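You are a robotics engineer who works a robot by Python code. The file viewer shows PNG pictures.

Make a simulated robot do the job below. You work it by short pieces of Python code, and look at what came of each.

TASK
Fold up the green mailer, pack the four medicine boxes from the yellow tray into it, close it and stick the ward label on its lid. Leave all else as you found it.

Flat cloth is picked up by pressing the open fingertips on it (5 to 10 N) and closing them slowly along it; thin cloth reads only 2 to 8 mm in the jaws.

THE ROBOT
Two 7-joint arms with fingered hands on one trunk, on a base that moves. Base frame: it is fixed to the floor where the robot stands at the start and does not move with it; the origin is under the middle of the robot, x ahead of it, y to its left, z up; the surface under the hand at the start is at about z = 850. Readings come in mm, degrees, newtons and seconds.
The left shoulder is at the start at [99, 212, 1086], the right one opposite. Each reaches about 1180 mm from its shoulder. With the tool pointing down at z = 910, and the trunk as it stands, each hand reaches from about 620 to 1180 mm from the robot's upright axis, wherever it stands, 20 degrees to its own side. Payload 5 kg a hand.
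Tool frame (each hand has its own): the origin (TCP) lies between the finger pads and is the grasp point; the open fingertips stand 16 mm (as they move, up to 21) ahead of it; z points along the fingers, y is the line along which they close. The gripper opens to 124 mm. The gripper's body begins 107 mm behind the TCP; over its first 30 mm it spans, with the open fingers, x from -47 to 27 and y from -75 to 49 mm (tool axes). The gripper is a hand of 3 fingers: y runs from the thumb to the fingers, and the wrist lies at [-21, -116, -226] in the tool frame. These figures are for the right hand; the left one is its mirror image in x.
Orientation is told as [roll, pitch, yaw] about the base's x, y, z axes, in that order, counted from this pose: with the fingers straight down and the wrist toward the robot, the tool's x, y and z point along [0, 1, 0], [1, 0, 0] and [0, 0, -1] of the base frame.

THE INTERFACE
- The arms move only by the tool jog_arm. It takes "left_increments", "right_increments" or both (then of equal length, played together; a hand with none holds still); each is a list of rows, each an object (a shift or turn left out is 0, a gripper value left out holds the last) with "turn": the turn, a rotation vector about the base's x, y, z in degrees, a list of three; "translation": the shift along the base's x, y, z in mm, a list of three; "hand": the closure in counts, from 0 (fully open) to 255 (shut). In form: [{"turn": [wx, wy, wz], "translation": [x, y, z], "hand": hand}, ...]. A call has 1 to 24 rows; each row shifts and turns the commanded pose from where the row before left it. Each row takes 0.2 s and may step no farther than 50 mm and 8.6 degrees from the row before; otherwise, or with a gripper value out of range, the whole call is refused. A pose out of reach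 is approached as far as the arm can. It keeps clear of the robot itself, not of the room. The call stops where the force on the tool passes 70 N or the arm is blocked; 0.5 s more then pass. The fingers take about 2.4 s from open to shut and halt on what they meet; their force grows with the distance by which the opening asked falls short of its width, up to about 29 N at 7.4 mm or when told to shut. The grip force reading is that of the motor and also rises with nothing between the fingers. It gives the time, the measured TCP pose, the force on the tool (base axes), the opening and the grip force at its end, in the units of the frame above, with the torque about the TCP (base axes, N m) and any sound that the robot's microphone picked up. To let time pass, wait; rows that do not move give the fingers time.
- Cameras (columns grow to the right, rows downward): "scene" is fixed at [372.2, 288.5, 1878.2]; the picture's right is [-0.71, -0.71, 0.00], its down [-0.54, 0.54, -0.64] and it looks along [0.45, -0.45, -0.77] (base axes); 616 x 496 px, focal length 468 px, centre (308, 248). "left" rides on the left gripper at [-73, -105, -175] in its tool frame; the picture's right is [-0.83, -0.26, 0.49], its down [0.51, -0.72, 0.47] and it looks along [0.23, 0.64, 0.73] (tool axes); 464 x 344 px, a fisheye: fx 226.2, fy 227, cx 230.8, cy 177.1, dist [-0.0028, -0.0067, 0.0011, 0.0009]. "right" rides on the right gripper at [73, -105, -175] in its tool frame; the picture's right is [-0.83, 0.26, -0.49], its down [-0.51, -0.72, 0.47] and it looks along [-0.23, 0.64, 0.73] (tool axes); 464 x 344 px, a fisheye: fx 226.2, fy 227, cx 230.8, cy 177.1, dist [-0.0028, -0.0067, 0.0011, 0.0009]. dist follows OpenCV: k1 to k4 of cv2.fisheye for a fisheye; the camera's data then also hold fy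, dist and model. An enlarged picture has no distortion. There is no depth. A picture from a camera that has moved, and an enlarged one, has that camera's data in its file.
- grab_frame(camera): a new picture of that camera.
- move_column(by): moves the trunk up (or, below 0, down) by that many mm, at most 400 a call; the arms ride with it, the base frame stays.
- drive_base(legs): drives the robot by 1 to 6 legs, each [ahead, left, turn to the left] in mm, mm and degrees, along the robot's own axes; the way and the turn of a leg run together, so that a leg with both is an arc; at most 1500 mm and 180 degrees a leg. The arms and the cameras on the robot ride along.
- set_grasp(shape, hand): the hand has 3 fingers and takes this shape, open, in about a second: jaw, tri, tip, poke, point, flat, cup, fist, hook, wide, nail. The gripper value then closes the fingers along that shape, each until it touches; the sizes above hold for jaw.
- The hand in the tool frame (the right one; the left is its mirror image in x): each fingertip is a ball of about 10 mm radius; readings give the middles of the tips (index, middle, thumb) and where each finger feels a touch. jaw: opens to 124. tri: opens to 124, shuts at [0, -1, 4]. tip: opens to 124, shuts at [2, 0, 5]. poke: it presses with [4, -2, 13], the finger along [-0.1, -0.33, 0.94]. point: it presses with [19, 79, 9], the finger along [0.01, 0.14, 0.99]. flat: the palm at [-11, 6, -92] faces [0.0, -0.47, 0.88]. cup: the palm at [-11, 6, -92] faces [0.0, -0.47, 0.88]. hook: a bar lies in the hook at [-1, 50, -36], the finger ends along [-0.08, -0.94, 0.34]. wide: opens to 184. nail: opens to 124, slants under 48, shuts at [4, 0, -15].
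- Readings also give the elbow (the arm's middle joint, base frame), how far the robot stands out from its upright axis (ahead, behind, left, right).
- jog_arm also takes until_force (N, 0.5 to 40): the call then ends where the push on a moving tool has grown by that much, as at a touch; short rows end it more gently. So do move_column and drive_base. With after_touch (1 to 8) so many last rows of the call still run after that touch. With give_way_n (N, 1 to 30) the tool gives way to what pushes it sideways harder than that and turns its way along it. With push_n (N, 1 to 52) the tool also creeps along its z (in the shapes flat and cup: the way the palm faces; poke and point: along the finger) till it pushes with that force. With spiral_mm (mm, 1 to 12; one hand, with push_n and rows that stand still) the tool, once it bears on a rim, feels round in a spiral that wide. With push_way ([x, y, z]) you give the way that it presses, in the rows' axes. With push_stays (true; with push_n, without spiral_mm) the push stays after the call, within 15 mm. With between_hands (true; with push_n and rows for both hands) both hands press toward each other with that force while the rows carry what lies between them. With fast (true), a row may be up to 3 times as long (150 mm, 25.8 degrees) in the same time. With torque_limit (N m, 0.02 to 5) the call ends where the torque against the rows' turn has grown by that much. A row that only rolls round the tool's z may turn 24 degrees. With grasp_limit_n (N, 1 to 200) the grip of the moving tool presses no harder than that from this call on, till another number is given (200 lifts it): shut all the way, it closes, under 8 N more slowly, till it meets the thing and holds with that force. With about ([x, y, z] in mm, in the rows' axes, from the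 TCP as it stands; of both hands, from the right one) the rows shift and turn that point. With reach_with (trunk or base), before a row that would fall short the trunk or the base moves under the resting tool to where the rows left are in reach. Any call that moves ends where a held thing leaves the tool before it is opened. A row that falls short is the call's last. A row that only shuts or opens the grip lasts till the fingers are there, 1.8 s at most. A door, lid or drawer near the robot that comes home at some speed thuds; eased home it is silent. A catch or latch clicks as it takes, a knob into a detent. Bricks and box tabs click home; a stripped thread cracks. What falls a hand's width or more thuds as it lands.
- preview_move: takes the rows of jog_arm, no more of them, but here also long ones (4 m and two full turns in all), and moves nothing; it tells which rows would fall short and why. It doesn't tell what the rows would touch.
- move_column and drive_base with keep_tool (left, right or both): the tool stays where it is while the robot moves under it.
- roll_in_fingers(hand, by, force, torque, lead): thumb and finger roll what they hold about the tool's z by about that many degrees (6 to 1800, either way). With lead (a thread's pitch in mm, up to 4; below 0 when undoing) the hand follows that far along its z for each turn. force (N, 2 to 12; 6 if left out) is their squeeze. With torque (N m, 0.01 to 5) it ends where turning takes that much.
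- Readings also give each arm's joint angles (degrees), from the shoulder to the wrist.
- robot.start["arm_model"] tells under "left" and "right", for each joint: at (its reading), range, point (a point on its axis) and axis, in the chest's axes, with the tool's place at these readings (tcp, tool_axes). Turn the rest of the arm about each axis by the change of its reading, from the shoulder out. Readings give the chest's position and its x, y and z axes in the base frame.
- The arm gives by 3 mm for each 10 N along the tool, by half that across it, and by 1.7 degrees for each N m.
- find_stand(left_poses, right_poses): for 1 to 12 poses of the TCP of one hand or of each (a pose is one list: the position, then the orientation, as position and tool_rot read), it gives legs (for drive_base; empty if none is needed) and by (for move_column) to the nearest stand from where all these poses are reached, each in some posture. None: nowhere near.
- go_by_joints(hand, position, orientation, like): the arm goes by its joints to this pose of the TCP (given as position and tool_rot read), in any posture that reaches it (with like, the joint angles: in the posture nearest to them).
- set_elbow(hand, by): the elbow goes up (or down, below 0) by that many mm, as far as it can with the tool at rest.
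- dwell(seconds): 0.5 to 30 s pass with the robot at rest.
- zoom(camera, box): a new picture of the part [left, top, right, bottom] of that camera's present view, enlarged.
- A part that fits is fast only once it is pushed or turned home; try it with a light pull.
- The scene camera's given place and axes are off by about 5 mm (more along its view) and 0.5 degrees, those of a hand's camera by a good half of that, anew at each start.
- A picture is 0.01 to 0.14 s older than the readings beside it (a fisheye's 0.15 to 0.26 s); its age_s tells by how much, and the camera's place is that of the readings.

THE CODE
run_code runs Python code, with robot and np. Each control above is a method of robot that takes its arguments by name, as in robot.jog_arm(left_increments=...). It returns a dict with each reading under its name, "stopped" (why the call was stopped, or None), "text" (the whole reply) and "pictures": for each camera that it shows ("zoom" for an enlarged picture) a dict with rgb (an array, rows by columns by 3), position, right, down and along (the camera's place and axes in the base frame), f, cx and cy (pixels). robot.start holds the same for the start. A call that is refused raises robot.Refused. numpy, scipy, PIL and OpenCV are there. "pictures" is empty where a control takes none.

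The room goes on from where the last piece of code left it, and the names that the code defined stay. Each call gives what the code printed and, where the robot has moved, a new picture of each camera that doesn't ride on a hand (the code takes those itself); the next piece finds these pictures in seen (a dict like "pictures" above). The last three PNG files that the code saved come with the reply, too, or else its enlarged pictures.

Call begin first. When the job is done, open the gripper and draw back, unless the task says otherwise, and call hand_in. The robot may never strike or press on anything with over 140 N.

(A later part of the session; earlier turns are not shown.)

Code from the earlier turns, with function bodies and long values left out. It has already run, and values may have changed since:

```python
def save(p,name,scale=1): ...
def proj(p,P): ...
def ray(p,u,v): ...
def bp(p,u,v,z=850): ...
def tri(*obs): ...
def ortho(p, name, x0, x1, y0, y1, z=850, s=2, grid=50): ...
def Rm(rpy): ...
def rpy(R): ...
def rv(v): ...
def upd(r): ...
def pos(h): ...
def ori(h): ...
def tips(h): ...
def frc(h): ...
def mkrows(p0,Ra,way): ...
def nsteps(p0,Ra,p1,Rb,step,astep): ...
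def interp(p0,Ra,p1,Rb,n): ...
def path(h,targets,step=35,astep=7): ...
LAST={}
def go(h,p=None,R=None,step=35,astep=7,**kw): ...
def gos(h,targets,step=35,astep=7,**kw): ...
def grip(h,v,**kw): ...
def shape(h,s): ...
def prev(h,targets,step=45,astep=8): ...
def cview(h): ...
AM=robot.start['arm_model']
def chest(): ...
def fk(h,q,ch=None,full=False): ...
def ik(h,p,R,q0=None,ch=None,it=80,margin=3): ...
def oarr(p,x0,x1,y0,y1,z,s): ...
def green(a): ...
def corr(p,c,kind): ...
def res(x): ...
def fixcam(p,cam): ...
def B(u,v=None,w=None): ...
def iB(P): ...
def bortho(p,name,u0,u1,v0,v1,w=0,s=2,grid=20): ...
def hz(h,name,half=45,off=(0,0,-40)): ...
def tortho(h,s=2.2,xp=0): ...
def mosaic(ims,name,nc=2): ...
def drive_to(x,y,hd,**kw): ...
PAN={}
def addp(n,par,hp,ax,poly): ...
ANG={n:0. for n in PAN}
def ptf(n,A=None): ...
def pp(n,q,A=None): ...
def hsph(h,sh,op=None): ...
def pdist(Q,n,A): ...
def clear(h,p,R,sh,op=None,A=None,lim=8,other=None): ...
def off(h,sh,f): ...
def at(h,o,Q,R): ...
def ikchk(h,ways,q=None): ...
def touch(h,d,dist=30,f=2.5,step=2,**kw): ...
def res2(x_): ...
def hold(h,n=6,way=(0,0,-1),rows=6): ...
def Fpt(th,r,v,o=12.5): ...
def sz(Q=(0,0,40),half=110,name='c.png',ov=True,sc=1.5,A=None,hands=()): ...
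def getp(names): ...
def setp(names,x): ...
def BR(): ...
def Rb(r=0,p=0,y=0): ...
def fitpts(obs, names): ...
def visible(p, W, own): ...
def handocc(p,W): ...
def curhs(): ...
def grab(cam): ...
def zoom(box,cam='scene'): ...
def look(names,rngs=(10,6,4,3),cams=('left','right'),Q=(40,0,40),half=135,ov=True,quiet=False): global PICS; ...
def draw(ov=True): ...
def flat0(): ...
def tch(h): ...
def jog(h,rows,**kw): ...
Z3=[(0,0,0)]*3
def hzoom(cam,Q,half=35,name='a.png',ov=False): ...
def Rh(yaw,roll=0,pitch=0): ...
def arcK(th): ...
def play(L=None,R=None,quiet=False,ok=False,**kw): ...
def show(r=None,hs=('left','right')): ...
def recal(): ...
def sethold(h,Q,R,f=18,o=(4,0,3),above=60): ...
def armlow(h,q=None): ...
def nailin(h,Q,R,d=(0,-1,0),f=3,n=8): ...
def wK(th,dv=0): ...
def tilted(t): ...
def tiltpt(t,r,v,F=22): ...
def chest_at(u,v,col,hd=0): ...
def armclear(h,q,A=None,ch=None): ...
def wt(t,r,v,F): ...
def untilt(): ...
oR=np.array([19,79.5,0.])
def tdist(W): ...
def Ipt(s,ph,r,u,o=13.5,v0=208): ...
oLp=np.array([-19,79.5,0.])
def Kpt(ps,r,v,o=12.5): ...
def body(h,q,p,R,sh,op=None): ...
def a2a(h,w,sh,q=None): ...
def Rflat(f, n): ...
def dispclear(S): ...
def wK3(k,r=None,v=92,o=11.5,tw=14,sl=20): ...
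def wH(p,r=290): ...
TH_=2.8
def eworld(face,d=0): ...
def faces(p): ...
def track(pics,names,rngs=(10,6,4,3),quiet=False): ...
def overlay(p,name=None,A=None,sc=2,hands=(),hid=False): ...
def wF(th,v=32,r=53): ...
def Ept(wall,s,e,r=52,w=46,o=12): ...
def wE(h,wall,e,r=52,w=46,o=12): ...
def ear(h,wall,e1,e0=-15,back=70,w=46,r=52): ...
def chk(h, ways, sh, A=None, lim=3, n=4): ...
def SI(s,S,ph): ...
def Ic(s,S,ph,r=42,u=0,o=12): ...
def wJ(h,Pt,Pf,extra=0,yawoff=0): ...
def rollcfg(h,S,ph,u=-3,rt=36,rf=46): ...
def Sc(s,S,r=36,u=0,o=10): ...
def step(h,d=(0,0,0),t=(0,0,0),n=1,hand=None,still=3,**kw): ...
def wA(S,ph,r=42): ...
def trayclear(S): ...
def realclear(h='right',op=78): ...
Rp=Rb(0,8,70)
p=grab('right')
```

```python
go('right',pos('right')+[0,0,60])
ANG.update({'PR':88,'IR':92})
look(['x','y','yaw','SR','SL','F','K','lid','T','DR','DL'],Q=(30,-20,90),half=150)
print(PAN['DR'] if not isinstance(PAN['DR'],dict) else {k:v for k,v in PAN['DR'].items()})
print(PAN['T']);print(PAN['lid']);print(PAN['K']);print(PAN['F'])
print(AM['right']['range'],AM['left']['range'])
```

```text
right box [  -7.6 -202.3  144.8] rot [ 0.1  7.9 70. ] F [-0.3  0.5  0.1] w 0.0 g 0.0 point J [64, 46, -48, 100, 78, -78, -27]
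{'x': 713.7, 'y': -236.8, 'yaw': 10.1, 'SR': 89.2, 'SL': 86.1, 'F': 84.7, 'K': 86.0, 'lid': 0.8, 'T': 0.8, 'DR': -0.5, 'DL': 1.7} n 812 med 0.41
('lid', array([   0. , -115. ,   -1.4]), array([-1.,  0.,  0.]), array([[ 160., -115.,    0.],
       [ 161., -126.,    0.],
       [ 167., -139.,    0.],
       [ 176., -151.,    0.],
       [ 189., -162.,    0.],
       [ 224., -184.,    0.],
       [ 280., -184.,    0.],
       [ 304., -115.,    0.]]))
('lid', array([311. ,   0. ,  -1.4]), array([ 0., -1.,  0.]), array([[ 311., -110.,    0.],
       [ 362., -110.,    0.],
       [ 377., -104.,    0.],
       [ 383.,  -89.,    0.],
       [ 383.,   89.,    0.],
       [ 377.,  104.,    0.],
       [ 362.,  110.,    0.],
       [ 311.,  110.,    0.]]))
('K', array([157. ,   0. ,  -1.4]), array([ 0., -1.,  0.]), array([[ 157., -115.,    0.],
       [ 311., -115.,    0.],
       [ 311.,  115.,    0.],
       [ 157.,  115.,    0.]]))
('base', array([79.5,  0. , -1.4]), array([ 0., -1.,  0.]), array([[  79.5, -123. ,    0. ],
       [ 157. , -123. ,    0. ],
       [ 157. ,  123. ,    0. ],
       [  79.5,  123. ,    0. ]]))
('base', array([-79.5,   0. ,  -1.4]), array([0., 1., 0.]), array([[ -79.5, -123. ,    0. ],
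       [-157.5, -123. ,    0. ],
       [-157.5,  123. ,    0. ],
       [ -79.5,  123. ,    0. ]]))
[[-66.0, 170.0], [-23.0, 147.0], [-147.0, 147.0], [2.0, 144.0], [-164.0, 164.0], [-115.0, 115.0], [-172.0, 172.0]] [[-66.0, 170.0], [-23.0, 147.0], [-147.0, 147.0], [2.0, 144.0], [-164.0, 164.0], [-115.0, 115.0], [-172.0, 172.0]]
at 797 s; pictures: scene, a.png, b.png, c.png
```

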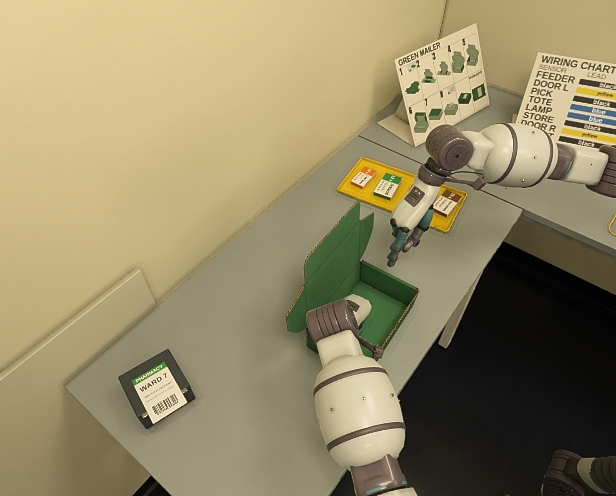

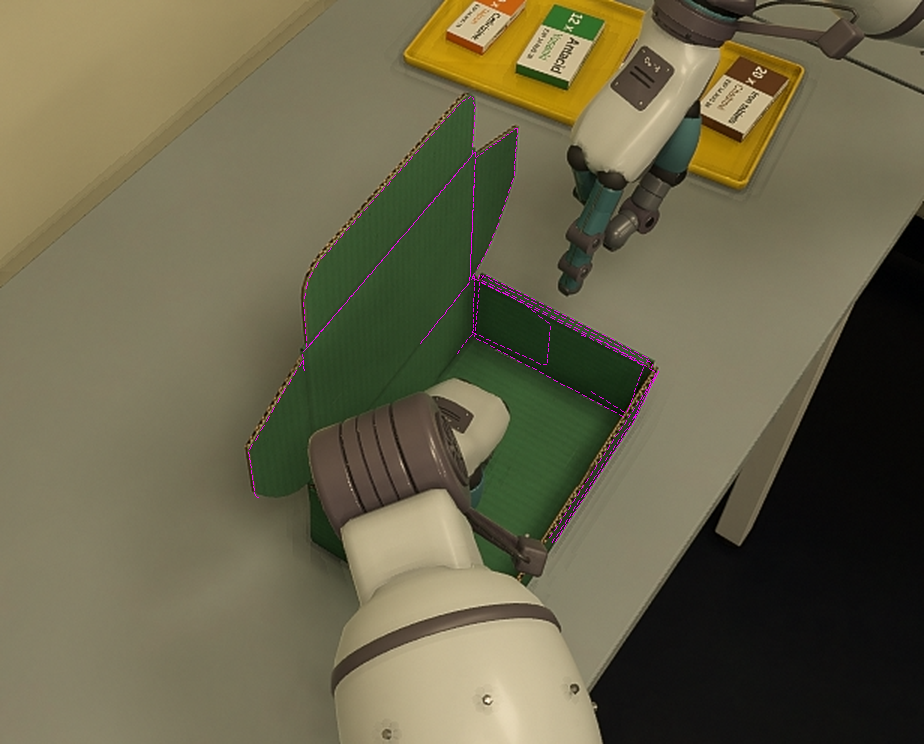

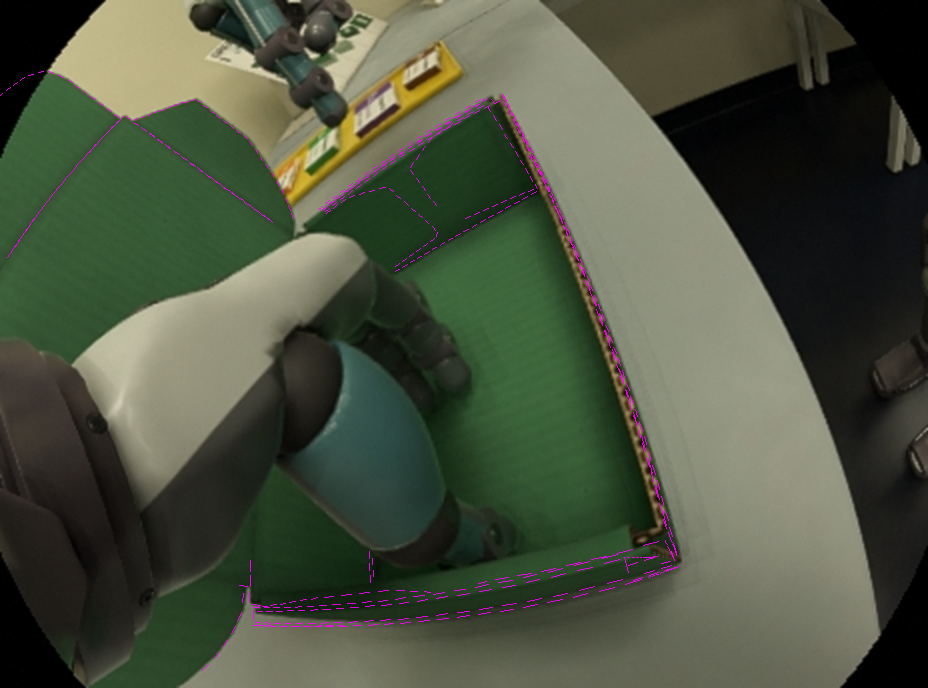

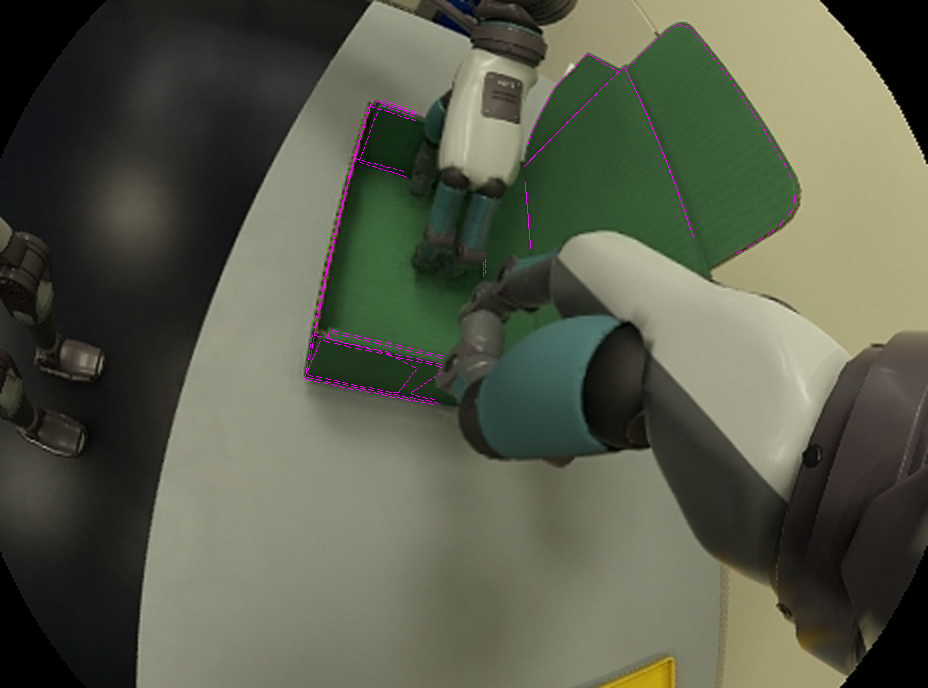

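```python
print(frc('left'))
for u in (30,38,44):
  for yaw in (-72,-80):
    R=Rh(yaw,3,-1.2);w=at('left',(-4,0,3),(u,5,10),R)
    q,e1,e2=ik('left',w[0],w[1]);print(u,yaw,np.round(q),round(e1,1),{k:v for k,v in clear('left',w[0],w[1],'jaw',100,lim=14).items() if not k.startswith(('base','table'))})
def Dpt(s,th,a=64,r=54,o=10,lid=None):
    n='DL' if s>0 else 'DR';A={n:th}
    if lid is not None: A['lid']=lid
    return pp(n,(157+a,s*(115+r),-TH_-o),A)
for th in (0,30,60,90,100): print(th,Dpt(-1,th))
for R,nm in [(Rb(0,-30,90),'90,-30'),(Rb(0,-30,80),'80,-30'),(Rb(0,-45,90),'90,-45'),(Rb(0,-15,90),'90,-15'),(Rb(0,-30,97),'97,-30')]:
    print(nm);q=None
    for th in (-8,0,30,60,95):
        w=at('right',oR,Dpt(-1,th),R);q,e1,e2=ik('right',w[0],w[1],q)
        print('  ',th,np.round(q),round(e1,1),clear('right',w[0],w[1],'point',A={'DR':max(th,0)},lim=4),trayclear(body('right',q,w[0],w[1],'point')))
```

```text
[-0.6 -0.2 -0.3]
30 -72 [ 61.  30. -57.  87.  70. -60. -33.] 0.0 {'K:md1': 3.1, 'K:md2': 0.2, 'K:md3': 0.2, 'K:mdT': 1.8, 'lid:md1': 7.4, 'lid:md2': 12.1, 'lid:palm': 12.7}
30 -80 [ 62.  29. -57.  84.  77. -63. -43.] 0.0 {'K:md1': 12.2, 'K:md2': 8.9, 'K:md3': 8.9, 'K:mdT': 9.2, 'lid:wrist': 1.7, 'T:wrist': 2.5, 'DL:wrist': 1.8}
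38 -72 [ 61.  29. -57.  86.  71. -61. -34.] 0.0 {'K:md1': -4.9, 'K:md2': -7.8, 'K:md3': -7.8, 'K:mdT': -6.2, 'lid:md1': -0.3, 'lid:md2': 7.8, 'lid:palm': 4.7, 'lid:wrist': 10.0, 'T:wrist': 10.6, 'DL:wrist': 10.3}
38 -80 [ 63.  29. -57.  83.  77. -63. -44.] 0.0 {'K:md1': 4.2, 'K:md2': 0.9, 'K:md3': 0.9, 'K:mdT': 1.3, 'lid:md1': 7.5, 'lid:md2': 12.8, 'lid:palm': 7.9, 'lid:collar': 11.4, 'lid:wrist': -6.1, 'T:wrist': -5.3, 'DL:wrist': -5.9}
44 -72 [ 62.  29. -56.  85.  71. -61. -35.] 0.0 {'K:ix2': 13.2, 'K:ix3': 12.5, 'K:ixT': 11.8, 'K:md1': -10.5, 'K:md2': -10.5, 'K:md3': -8.5, 'K:mdT': -8.8, 'lid:md1': -5.5, 'lid:md2': 6.5, 'lid:palm': -1.3, 'lid:wrist': 4.1, 'T:wrist': 4.7, 'DL:wrist': 4.5}
44 -80 [ 63.  28. -57.  82.  77. -63. -45.] 0.0 {'K:md1': -1.8, 'K:md2': -5.1, 'K:md3': -5.1, 'K:mdT': -4.7, 'lid:md1': 1.7, 'lid:md2': 9.2, 'lid:palm': 1.9, 'lid:collar': 5.4, 'lid:wrist': -12.0, 'T:wrist': -11.1, 'DL:collar': 13.0, 'DL:wrist': -11.6}
0 [ 100.  -169.   139.2]
30 [  71.5 -167.5  140.8]
60 [  47.6 -151.9  142.1]
90 [  34.7 -126.4  142.9]
100 [  33.5 -116.8  142.9]
90,-30
   -8 [ 65.  29. -31.  48. 108. -89. -88.] 0.0 {} 134
   0 [ 64.  29. -30.  51. 108. -89. -87.] 0.0 {'DR:ix2': 0.9, 'DR:ix3': 0.9, 'DR:ixT': 1.2} 132
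   30 [ 60.  32. -29.  59. 109. -87. -84.] 0.0 {'DR:ix3': 3.8, 'DR:ixT': 1.3} 127
   60 [ 56.  34. -29.  66. 109. -84. -81.] 0.0 {'DR:ixT': 1.3} 124
   95 [ 54.  33. -29.  71. 108. -82. -78.] 0.0 {'DR:ixT': 1.4} 122
80,-30
   -8 [ 57.  32. -25.  62. 105. -79. -78.] 0.0 {} 120
   0 [ 55.  32. -23.  64. 104. -79. -77.] 0.0 {'DR:ix2': -1.1, 'DR:ix3': -1.0, 'DR:ixT': 1.2} 118
   30 [ 51.  34. -22.  71. 104. -78. -75.] 0.0 {'DR:ix3': 3.0, 'DR:ixT': 1.3} 119
   60 [ 48.  35. -21.  77. 104. -76. -72.] 0.0 {'DR:ixT': 1.3} 120
   95 [ 46.  34. -22.  81. 102. -74. -69.] 0.0 {'DR:ixT': 1.4} 121
90,-45
   -8 [ 66.  24. -29.  35. 119. -93. -98.] 0.0 {} 61
   0 [ 64.  25. -27.  38. 118. -93. -97.] 0.0 {'DR:ix2': 1.1, 'DR:ix3': 1.1, 'DR:ixT': 1.2} 62
   30 [ 57.  26. -20.  49. 114. -92. -92.] 0.0 {'DR:ixT': 1.4} 63
   60 [ 52.  26. -18.  58. 113. -90. -88.] 0.0 {'DR:ixT': 1.6} 59
   95 [ 49.  26. -17.  63. 112. -87. -85.] 0.0 {'DR:ixT': 1.7} 55
90,-15
   -8 [ 71.  34. -44.  57. 104. -84. -79.] 0.0 {} 179
   0 [ 70.  35. -44.  59. 105. -83. -79.] 0.0 {'DR:ix2': 0.8, 'DR:ix3': 0.8, 'DR:ixT': 1.2} 178
   30 [ 67.  38. -44.  67. 106. -82. -76.] 0.0 {'DR:ix2': 4.0, 'DR:ix3': 2.5, 'DR:ixT': 1.1} 182
   60 [ 64.  40. -43.  73. 106. -79. -72.] 0.0 {'DR:ix3': 3.7, 'DR:ixT': 1.1} 190
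   95 [ 63.  40. -44.  78. 104. -77. -69.] 0.0 {'DR:ixT': 1.1} 189
97,-30
   -8 [ 75.  27. -47.  35. 119. -93. -98.] 0.0 {} 138
   0 [ 73.  28. -45.  38. 118. -93. -96.] 0.0 {'DR:ix2': 2.2, 'DR:ix3': 1.7, 'DR:ixT': 1.2} 138
   30 [ 66.  31. -37.  50. 114. -92. -91.] 0.0 {'DR:ixT': 1.3} 139
   60 [ 62.  32. -35.  58. 113. -90. -87.] 0.0 {'DR:ixT': 1.3} 132
   95 [ 60.  32. -34.  64. 112. -87. -84.] 0.0 {'DR:ixT': 1.4} 128
at 797 s; pictures: none, as the robot has not moved
```

```python
go('left',pos('left')+[0,0,25])
Rl=Rh(-78,3,-1.2)
gos('left',[at('left',(-4,0,3),(15,10,40),Rl)])
grip('left',60)
sethold('left',(29,8),Rl,f=24,above=40)
print(tch('left'))
look(['x','y','yaw','lid','DR'],Q=(30,-20,90),half=150)
```

```text
left box [ 1.8 48.7 43.5] rot [  3.1  -0.6 -78.6] F [ 0.2 -0.5 -0.5] w 71.3 g 0.1 jaw J [58, 34, -51, 93, 74, -68, -40]
left box [19.3 10.3 44.3] rot [  3.1  -1.  -78.1] F [0.5 0.1 0.4] w 71.3 g 0.1 jaw J [60, 30, -52, 90, 72, -67, -39]
left box [19.6 10.4 43.4] rot [  3.1  -1.1 -78.1] F [0.7 0.5 0.2] w 96.2 g 0.0 jaw J [60, 30, -52, 90, 72, -67, -39]
[32.9  9.1 17.6] F [-0.4 -1.2 20.3] tch [array([ 33.4, -55.9,   1.6]), array([ 55.1, -46.1,   3. ]), array([14.4, 73.9,  2.6])] 
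[array([ 33.4, -55.9,   1.6]), array([ 55.1, -46.1,   3. ]), array([14.4, 73.9,  2.6])]
{'x': 714.4, 'y': -237.0, 'yaw': 10.0, 'lid': 0.9, 'DR': -0.8} n 777 med 0.57
at 805 s; pictures: scene, a.png, b.png, c.png
```

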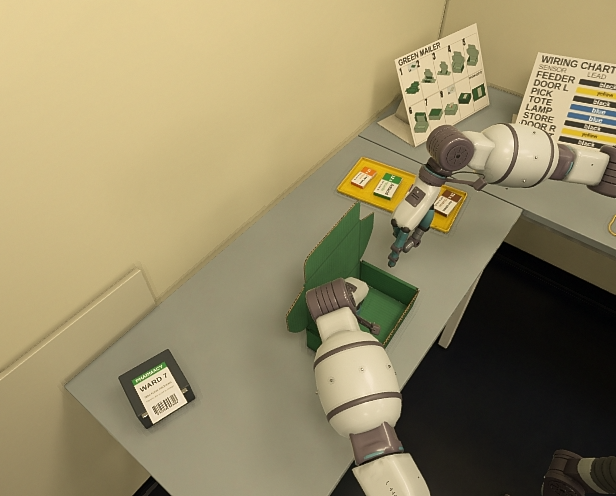

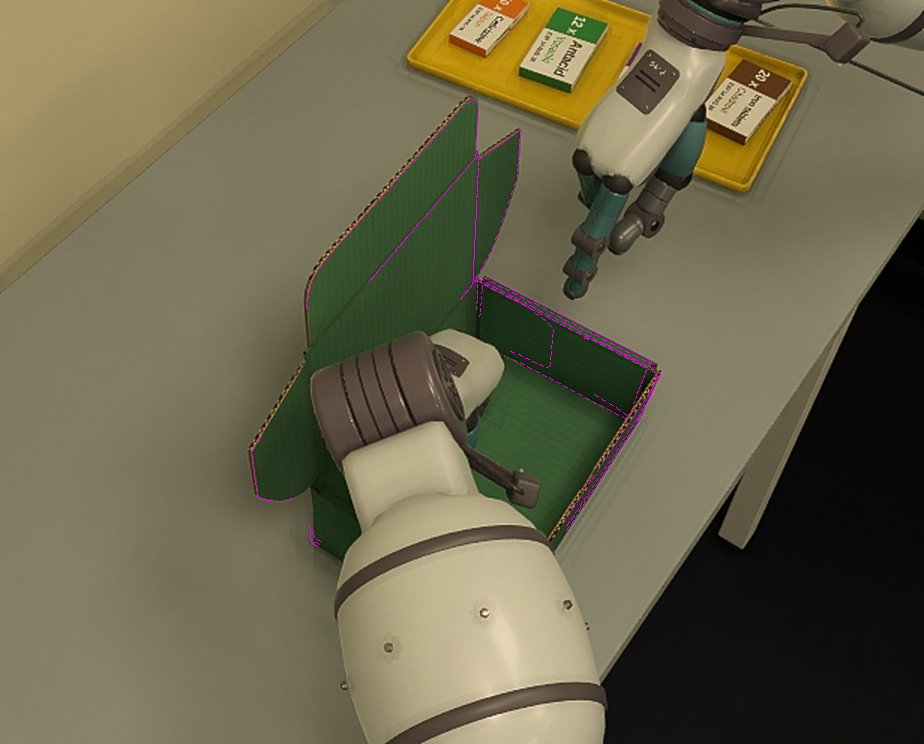

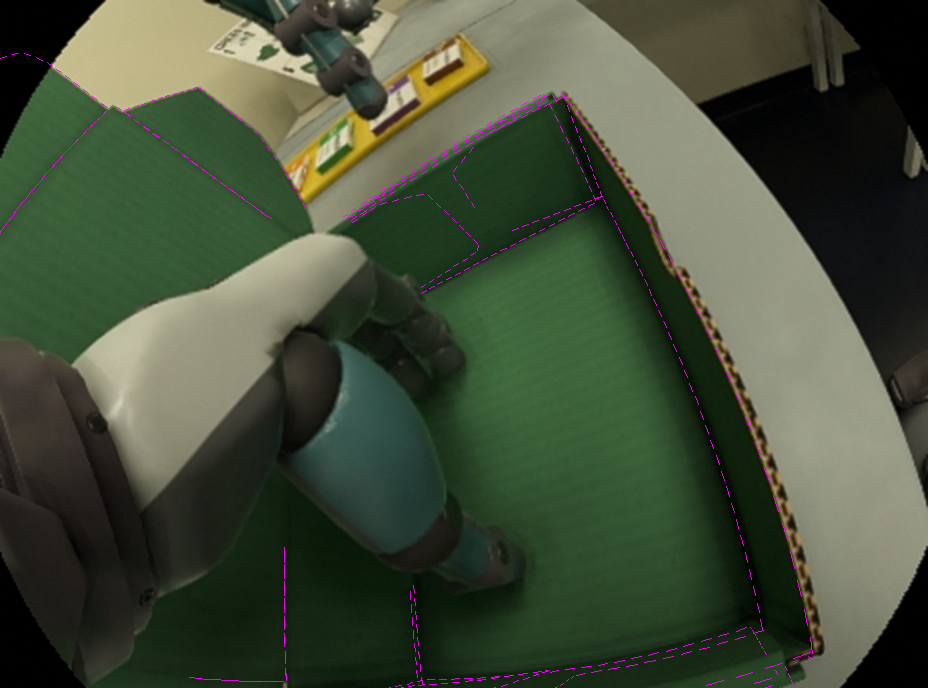

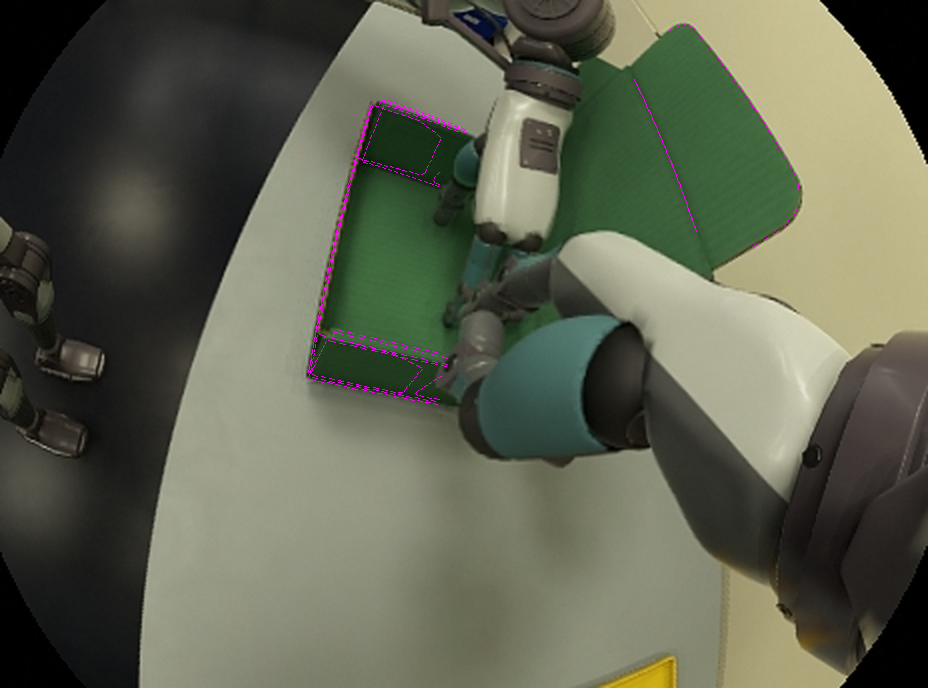

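```python
RD=Rb(0,-28,86)
def wD(s,th,lid=None,a=68,r=52):
    return at('right' if s<0 else 'left',oR if s<0 else oLp,Dpt(s,th,a,r,lid=lid),RD if s<0 else Rb(0,-28,-86))
ws=[at('right',oR,(20,-215,170),Rb(0,-10,78)),at('right',oR,(112,-222,160),RD),at('right',oR,(112,-170,145),RD)]
print(chk('right',ws,'point'))
gos('right',ws)
play(R=[wD(-1,th,lid=np.interp(th,[-5,15,45],[1,9,9])) for th in np.arange(-5,41,5)])
ANG.update({'DR':38,'lid':9});look(['x','y','yaw','lid','DR'],Q=(50,-60,130),half=130);print(tch('right'),frc('left'),frc('right'))
```

```text
{}
right box [ 126.8 -240.8  108.6] rot [ -0.1 -28.   86.1] F [-0.2 -0.7 -0.9] w 0.0 g 0.0 point J [65, 32, -35, 53, 110, -83, -84]
right box [  69.4 -234.2  101.9] rot [  0.2 -28.   85.5] F [ 3.5 -0.3  0.3] w 0.0 g 0.2 point J [57, 37, -33, 68, 112, -78, -78]
{'x': 714.0, 'y': -236.8, 'yaw': 10.0, 'lid': 11.5, 'DR': 32.2} n 914 med 0.52
[array([  52. , -154.2,  135.5]), None, None] [-1.8 -1.4 23.5] [3.3 0.  0.8]
at 811 s; pictures: scene, a.png, b.png, c.png
```

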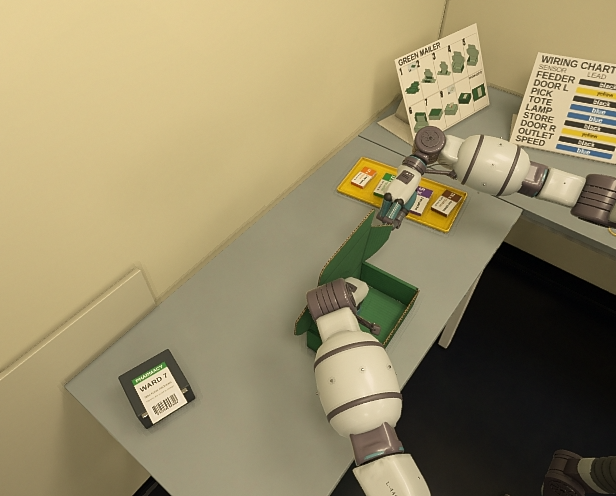

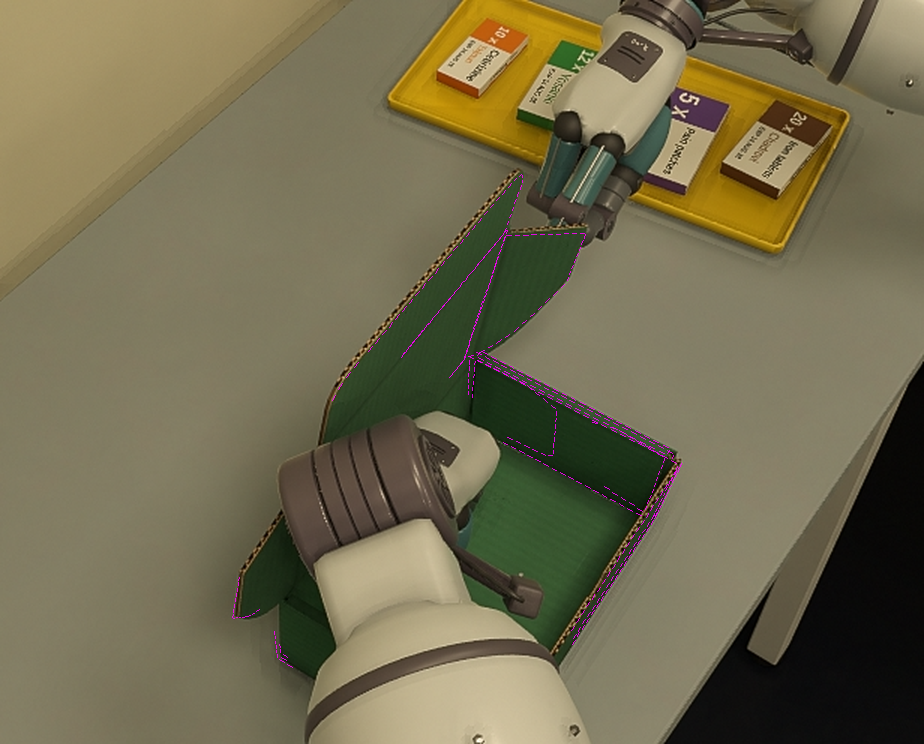

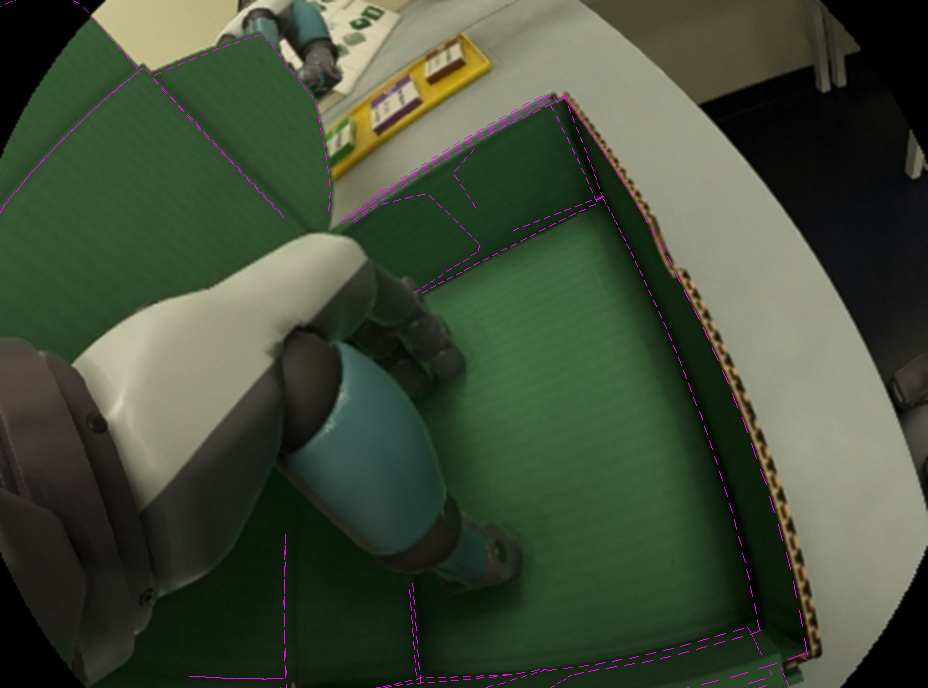

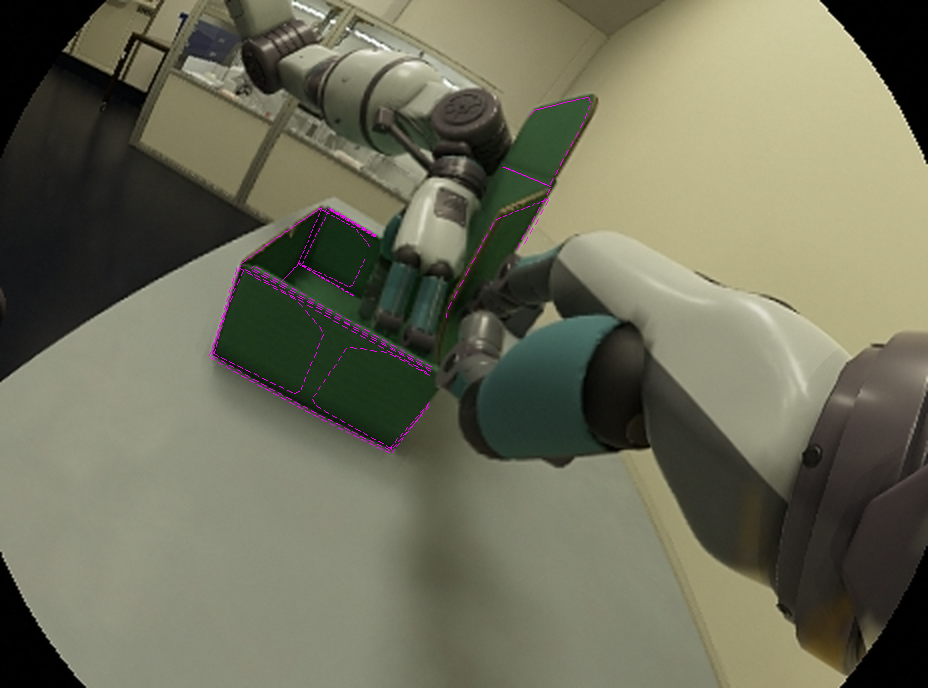

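```python
play(R=[wD(-1,th,lid=np.interp(th,[40,60,100],[10,11,6]),r=50) for th in np.arange(45,101,5)])
ANG.update({'DR':97,'lid':7});look(['x','y','yaw','lid','DR'],Q=(50,-60,130),half=130);print(tch('right'),frc('left'),frc('right'))
```

```text
right box [  45.6 -189.4  105.5] rot [  0.  -28.   86.4] F [-0.5 -2.4  0.6] w 0.2 g 0.1 point J [54, 37, -33, 76, 110, -74, -74]
{'x': 714.2, 'y': -236.4, 'yaw': 9.9, 'lid': 8.9, 'DR': 99.4} n 851 med 0.54
[array([  36.3, -109.9,  140. ]), None, None] [-0.3 -1.2 22.4] [ 1.4 -1.8 -0.6]
at 814 s; pictures: scene, a.png, b.png, c.png
```

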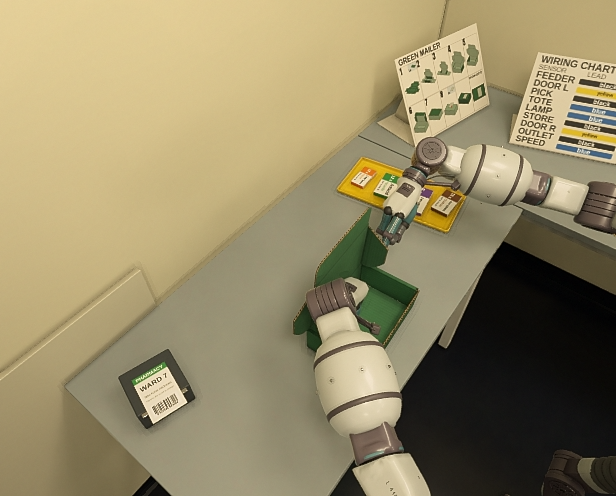

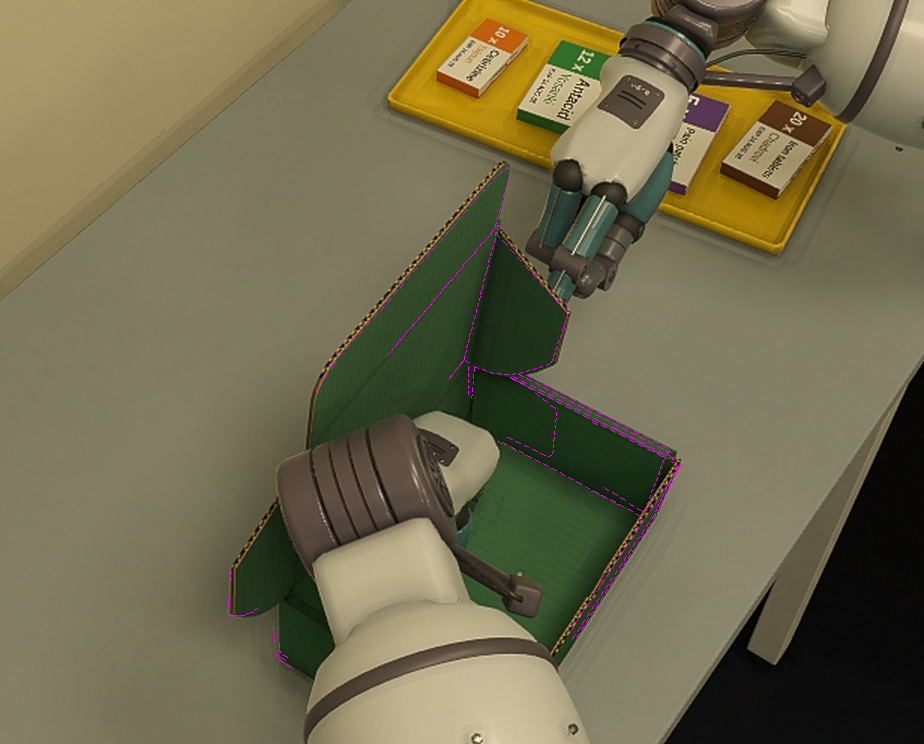

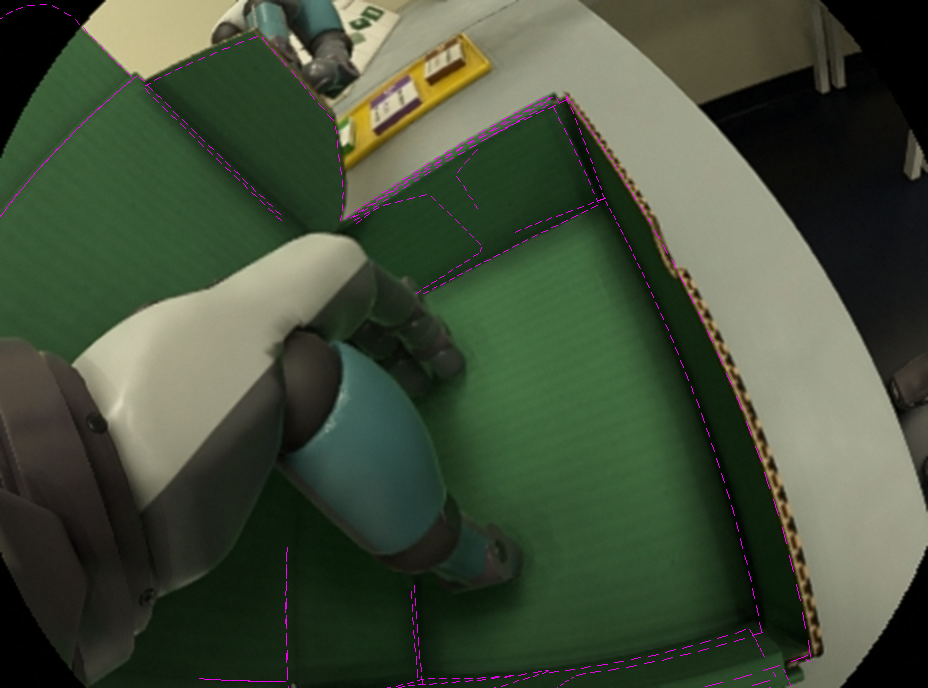

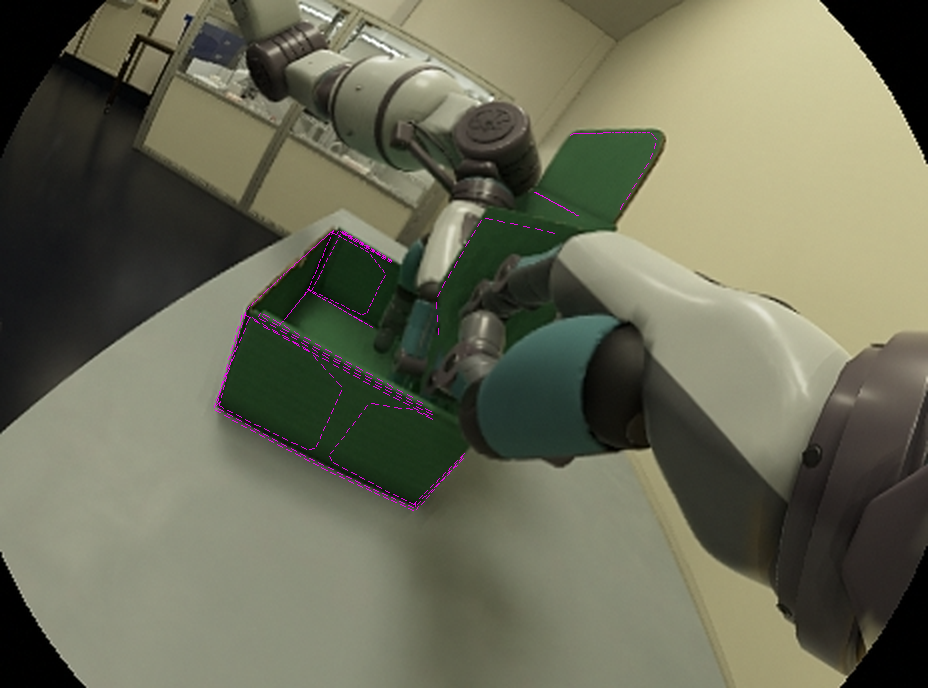

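```python
play(R=[wD(-1,th,lid=5,r=50) for th in np.arange(95,49,-5)])
gos('right',[at('right',oR,(40,-215,160),RD)])
ANG.update({'DR':70,'lid':3});look(['x','y','yaw','lid','DR','T'],Q=(50,-60,130),half=130);print(tch('right'),frc('left'),frc('right'))
```

```text
right box [  67.1 -225.6  107. ] rot [ -0.1 -28.   86.1] F [0.4 0.8 0. ] w 0.2 g 0.1 point J [56, 37, -33, 70, 111, -78, -78]
right box [  56.1 -287.3  121.6] rot [ -0.2 -28.   86. ] F [0.8 0.1 0.1] w 0.2 g 0.0 point J [56, 42, -31, 70, 114, -81, -80]
{'x': 714.1, 'y': -237.3, 'yaw': 10.0, 'lid': 7.3, 'DR': 68.1, 'T': -3.4} n 941 med 0.59
None [-0.9 -0.5 21.3] [0.  0.1 0.6]
at 818 s; pictures: scene, a.png, b.png, c.png
```

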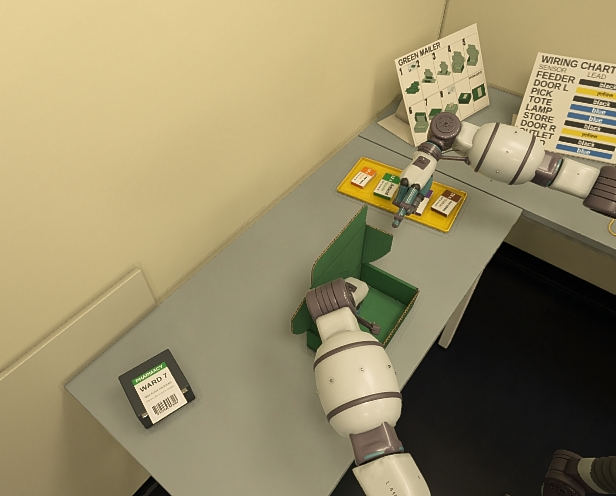

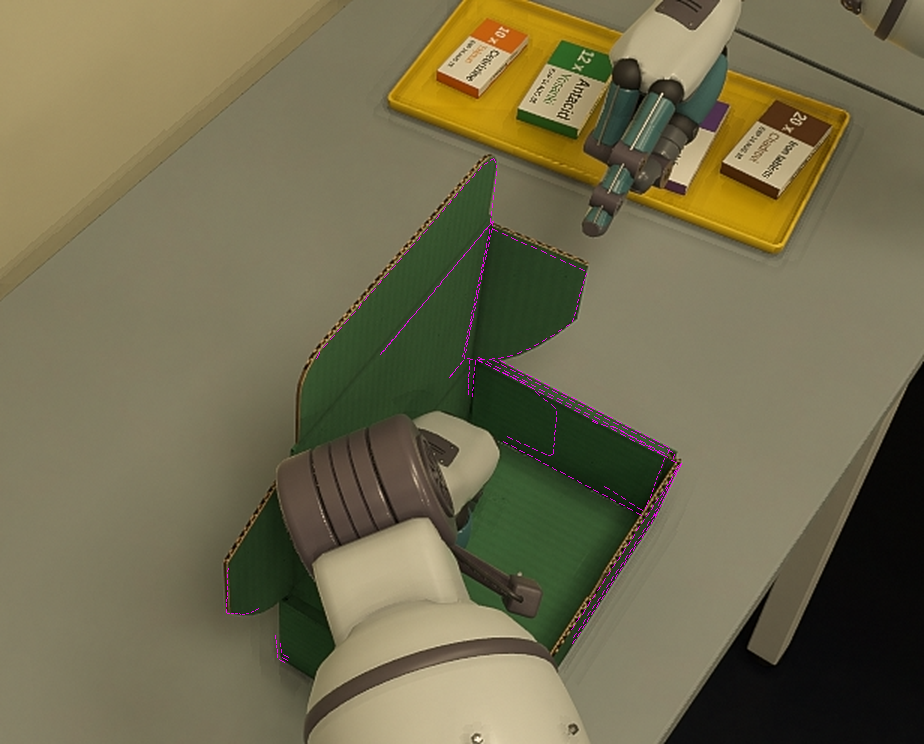

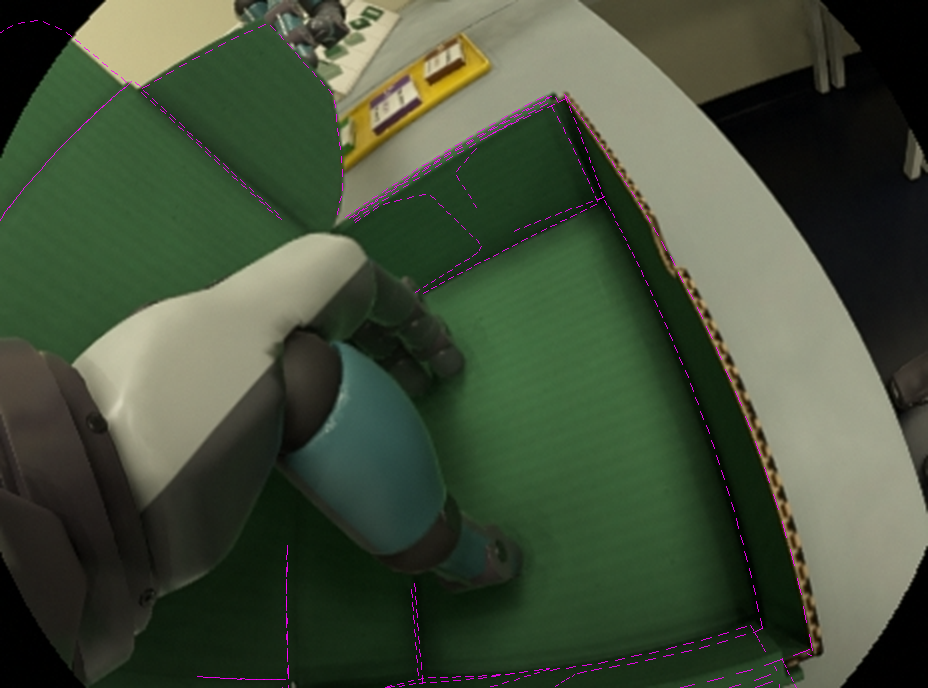

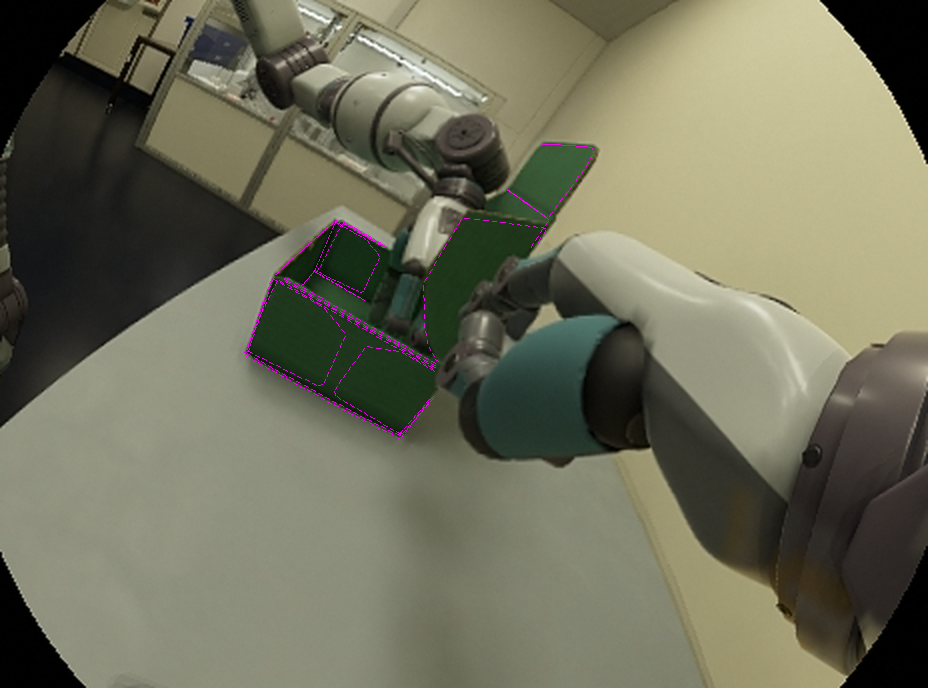

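```python
for (u,v,yaw,pit) in [(25,20,70,0),(25,25,60,0),(10,10,45,0),(0,0,30,0),(15,25,60,6),(0,20,50,0)]:
    R=Rh(yaw,-3,-1.2+pit);w=at('right',(4,0,3),(u,v,10),R)
    q,e1,e2=ik('right',w[0],w[1]);print((u,v,yaw,pit),np.round(q),round(e1,1),{k:v for k,v in clear('right',w[0],w[1],'jaw',100,A={'DL':100,'lid':8},lim=14).items() if not k.startswith(('base','table'))})
q=None
for th in (-8,0,30,60,95):
    w=wD(1,th);q,e1,e2=ik('left',w[0],w[1],q);print(th,np.round(q),round(e1,1),dispclear(body('left',q,w[0],w[1],'point')))
```

```text
(25, 20, 70, 0) [ 62.  27. -61.  87.  65. -58. -24.] 0.0 {'K:md1': 5.9, 'K:md2': 3.1, 'K:md3': 3.1, 'K:mdT': 5.1, 'lid:md1': 10.4, 'lid:md2': 13.9, 'lid:palm': 11.8, 'lid:wrist': 7.3, 'T:wrist': 6.8, 'DR:wrist': -10.5}
(25, 25, 60, 0) [ 61.  27. -61.  90.  56. -58. -10.] 0.0 {'K:md1': -4.1, 'K:md2': -6.5, 'K:md3': -6.5, 'K:mdT': -2.9, 'lid:md1': 1.7, 'lid:md2': 8.0, 'lid:palm': 8.8, 'DR:wrist': 7.5}
(10, 10, 45, 0) [ 57.  29. -59.  97.  41. -61.  11.] 0.0 {'K:md1': -1.2, 'K:md2': -2.8, 'K:md3': -2.8, 'K:mdT': 2.8, 'lid:md1': 6.0, 'lid:md2': 9.4}
(0, 0, 30, 0) [ 54.  28. -57. 102.  28. -68.  28.] 0.0 {'K:md1': 1.1, 'K:md2': 0.1, 'K:md3': 0.1, 'K:mdT': 7.4, 'lid:md1': 9.3, 'lid:md2': 10.7}
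(15, 25, 60, 6) [ 65.  26. -64.  90.  55. -63.  -6.] 0.0 {'K:md1': 2.7, 'K:md2': 2.1, 'K:md3': 2.1, 'K:mdT': 6.5, 'lid:md1': 10.7, 'lid:palm': 13.4}
(0, 20, 50, 0) [ 58.  29. -60.  97.  44. -60.   6.] 0.0 {'K:md1': 12.4, 'K:md2': 10.5, 'K:md3': 10.5}
-8 [ 64.  31. -31.  52. 108. -87. -85.] 0.0 119
0 [ 63.  32. -30.  54. 108. -87. -85.] 0.0 121
30 [ 59.  34. -29.  61. 108. -85. -82.] 0.0 132
60 [ 55.  36. -28.  68. 108. -83. -79.] 0.0 143
95 [ 53.  36. -28.  73. 107. -81. -76.] 0.0 147
at 818 s; pictures: none, as the robot has not moved
```

```python
go('left',pos('left')+[0,0,30])
grip('left',150)
ws=[(B(10,20,140),ori('left')),(B(0,230,170),Rb(0,-10,-78))]
print(chk('left',ws,'jaw'))
gos('left',ws)
shape('left','point')
gos('right',[(B(-20,-260,200),Rb(0,0,60))])
shape('right','jaw');grip('right',60)
look(['x','y','yaw','lid','DR','T','DL','K','F'],Q=(30,0,100),half=150)
Rr=Rh(60,-3,-1.2)
ws=[at('right',(4,0,3),(-25,-60,170),Rr),at('right',(4,0,3),(5,15,130),Rr),at('right',(4,0,3),(13,20,60),Rr),at('right',(4,0,3),(13,20,12),Rr)]
p_,R_=pos('right'),ori('right');out={}
for w in ws:
    for pi,Ri in interp(p_,R_,w[0],w[1],8):
        for k,v in clear('right',pi,Ri,'jaw',96,lim=8).items(): out[k]=min(out.get(k,99),v)
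    p_,R_=w
print(out)
```

```text
left box [31.6  9.8 34.2] rot [  2.9  -1.1 -77.9] F [-0.3 -0.6  0.1] w 95.1 g 0.1 jaw J [60, 28, -52, 86, 72, -67, -41]
left box [31.7  9.7 34.6] rot [  2.9  -1.1 -77.9] F [-0.1  0.3 -0.1] w 51.1 g 0.0 jaw J [60, 28, -52, 86, 73, -67, -41]
{'T:wrist': -4.6}
left box [  1.9 229.7 169.4] rot [  0.1  -9.8 -77.9] F [-0.1 -0.2  0.1] w 51.4 g 0.1 jaw J [56, 48, -35, 93, 97, -76, -53]
left box [  1.6 230.2 169.4] rot [  0.1  -9.8 -77.9] F [ 0.7  0.3 -0.7] w 0.0 g 0.0 point J [56, 48, -35, 93, 97, -76, -53]
[[-19.8, 82.3, -2.3], [14.5, -9.5, -67.1], [-22.1, 39.1, -32.0]]
right box [ -22.2 -261.4  202.3] rot [ 0.1 -0.1 60.1] F [ 0.   0.1 -0.2] w 0.2 g 0.1 point J [60, 56, -40, 106, 84, -72, -22]
right box [ -22.2 -261.1  202.1] rot [ 0.1 -0.1 60.1] F [ 0.4 -0.2 -0.4] w 117.4 g 0.1 jaw J [60, 55, -40, 106, 84, -72, -22]
[[8.5, 69.9, 4.3], [-15.7, 68.4, 5.4], [1.0, -68.9, 4.1]]
right box [ -22.2 -261.1  202.2] rot [ 0.1 -0.1 60.1] F [ 0.8 -0.1  0.2] w 92.0 g 0.0 jaw J [60, 55, -40, 106, 84, -72, -22]
{'x': 714.0, 'y': -237.5, 'yaw': 10.3, 'lid': 0.5, 'DR': 66.7, 'T': 0.2, 'DL': -2.3, 'K': 90.2, 'F': 84.7} n 1460 med 0.43
{'DR:md2': -9.4, 'DR:md3': -9.4, 'DR:mdT': -6.1, 'lid:md1': 3.5, 'lid:md2': 3.5, 'lid:md3': 4.3, 'K:md2': 3.9, 'K:md3': 4.3, 'K:md1': 3.9, 'base:thT': 1.3, 'base:ixT': 2.2, 'base:mdT': 2.8, 'table:thT': 3.3, 'table:ixT': 4.2, 'table:mdT': 4.8}
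at 831 s; pictures: scene, a.png, b.png, c.png
```

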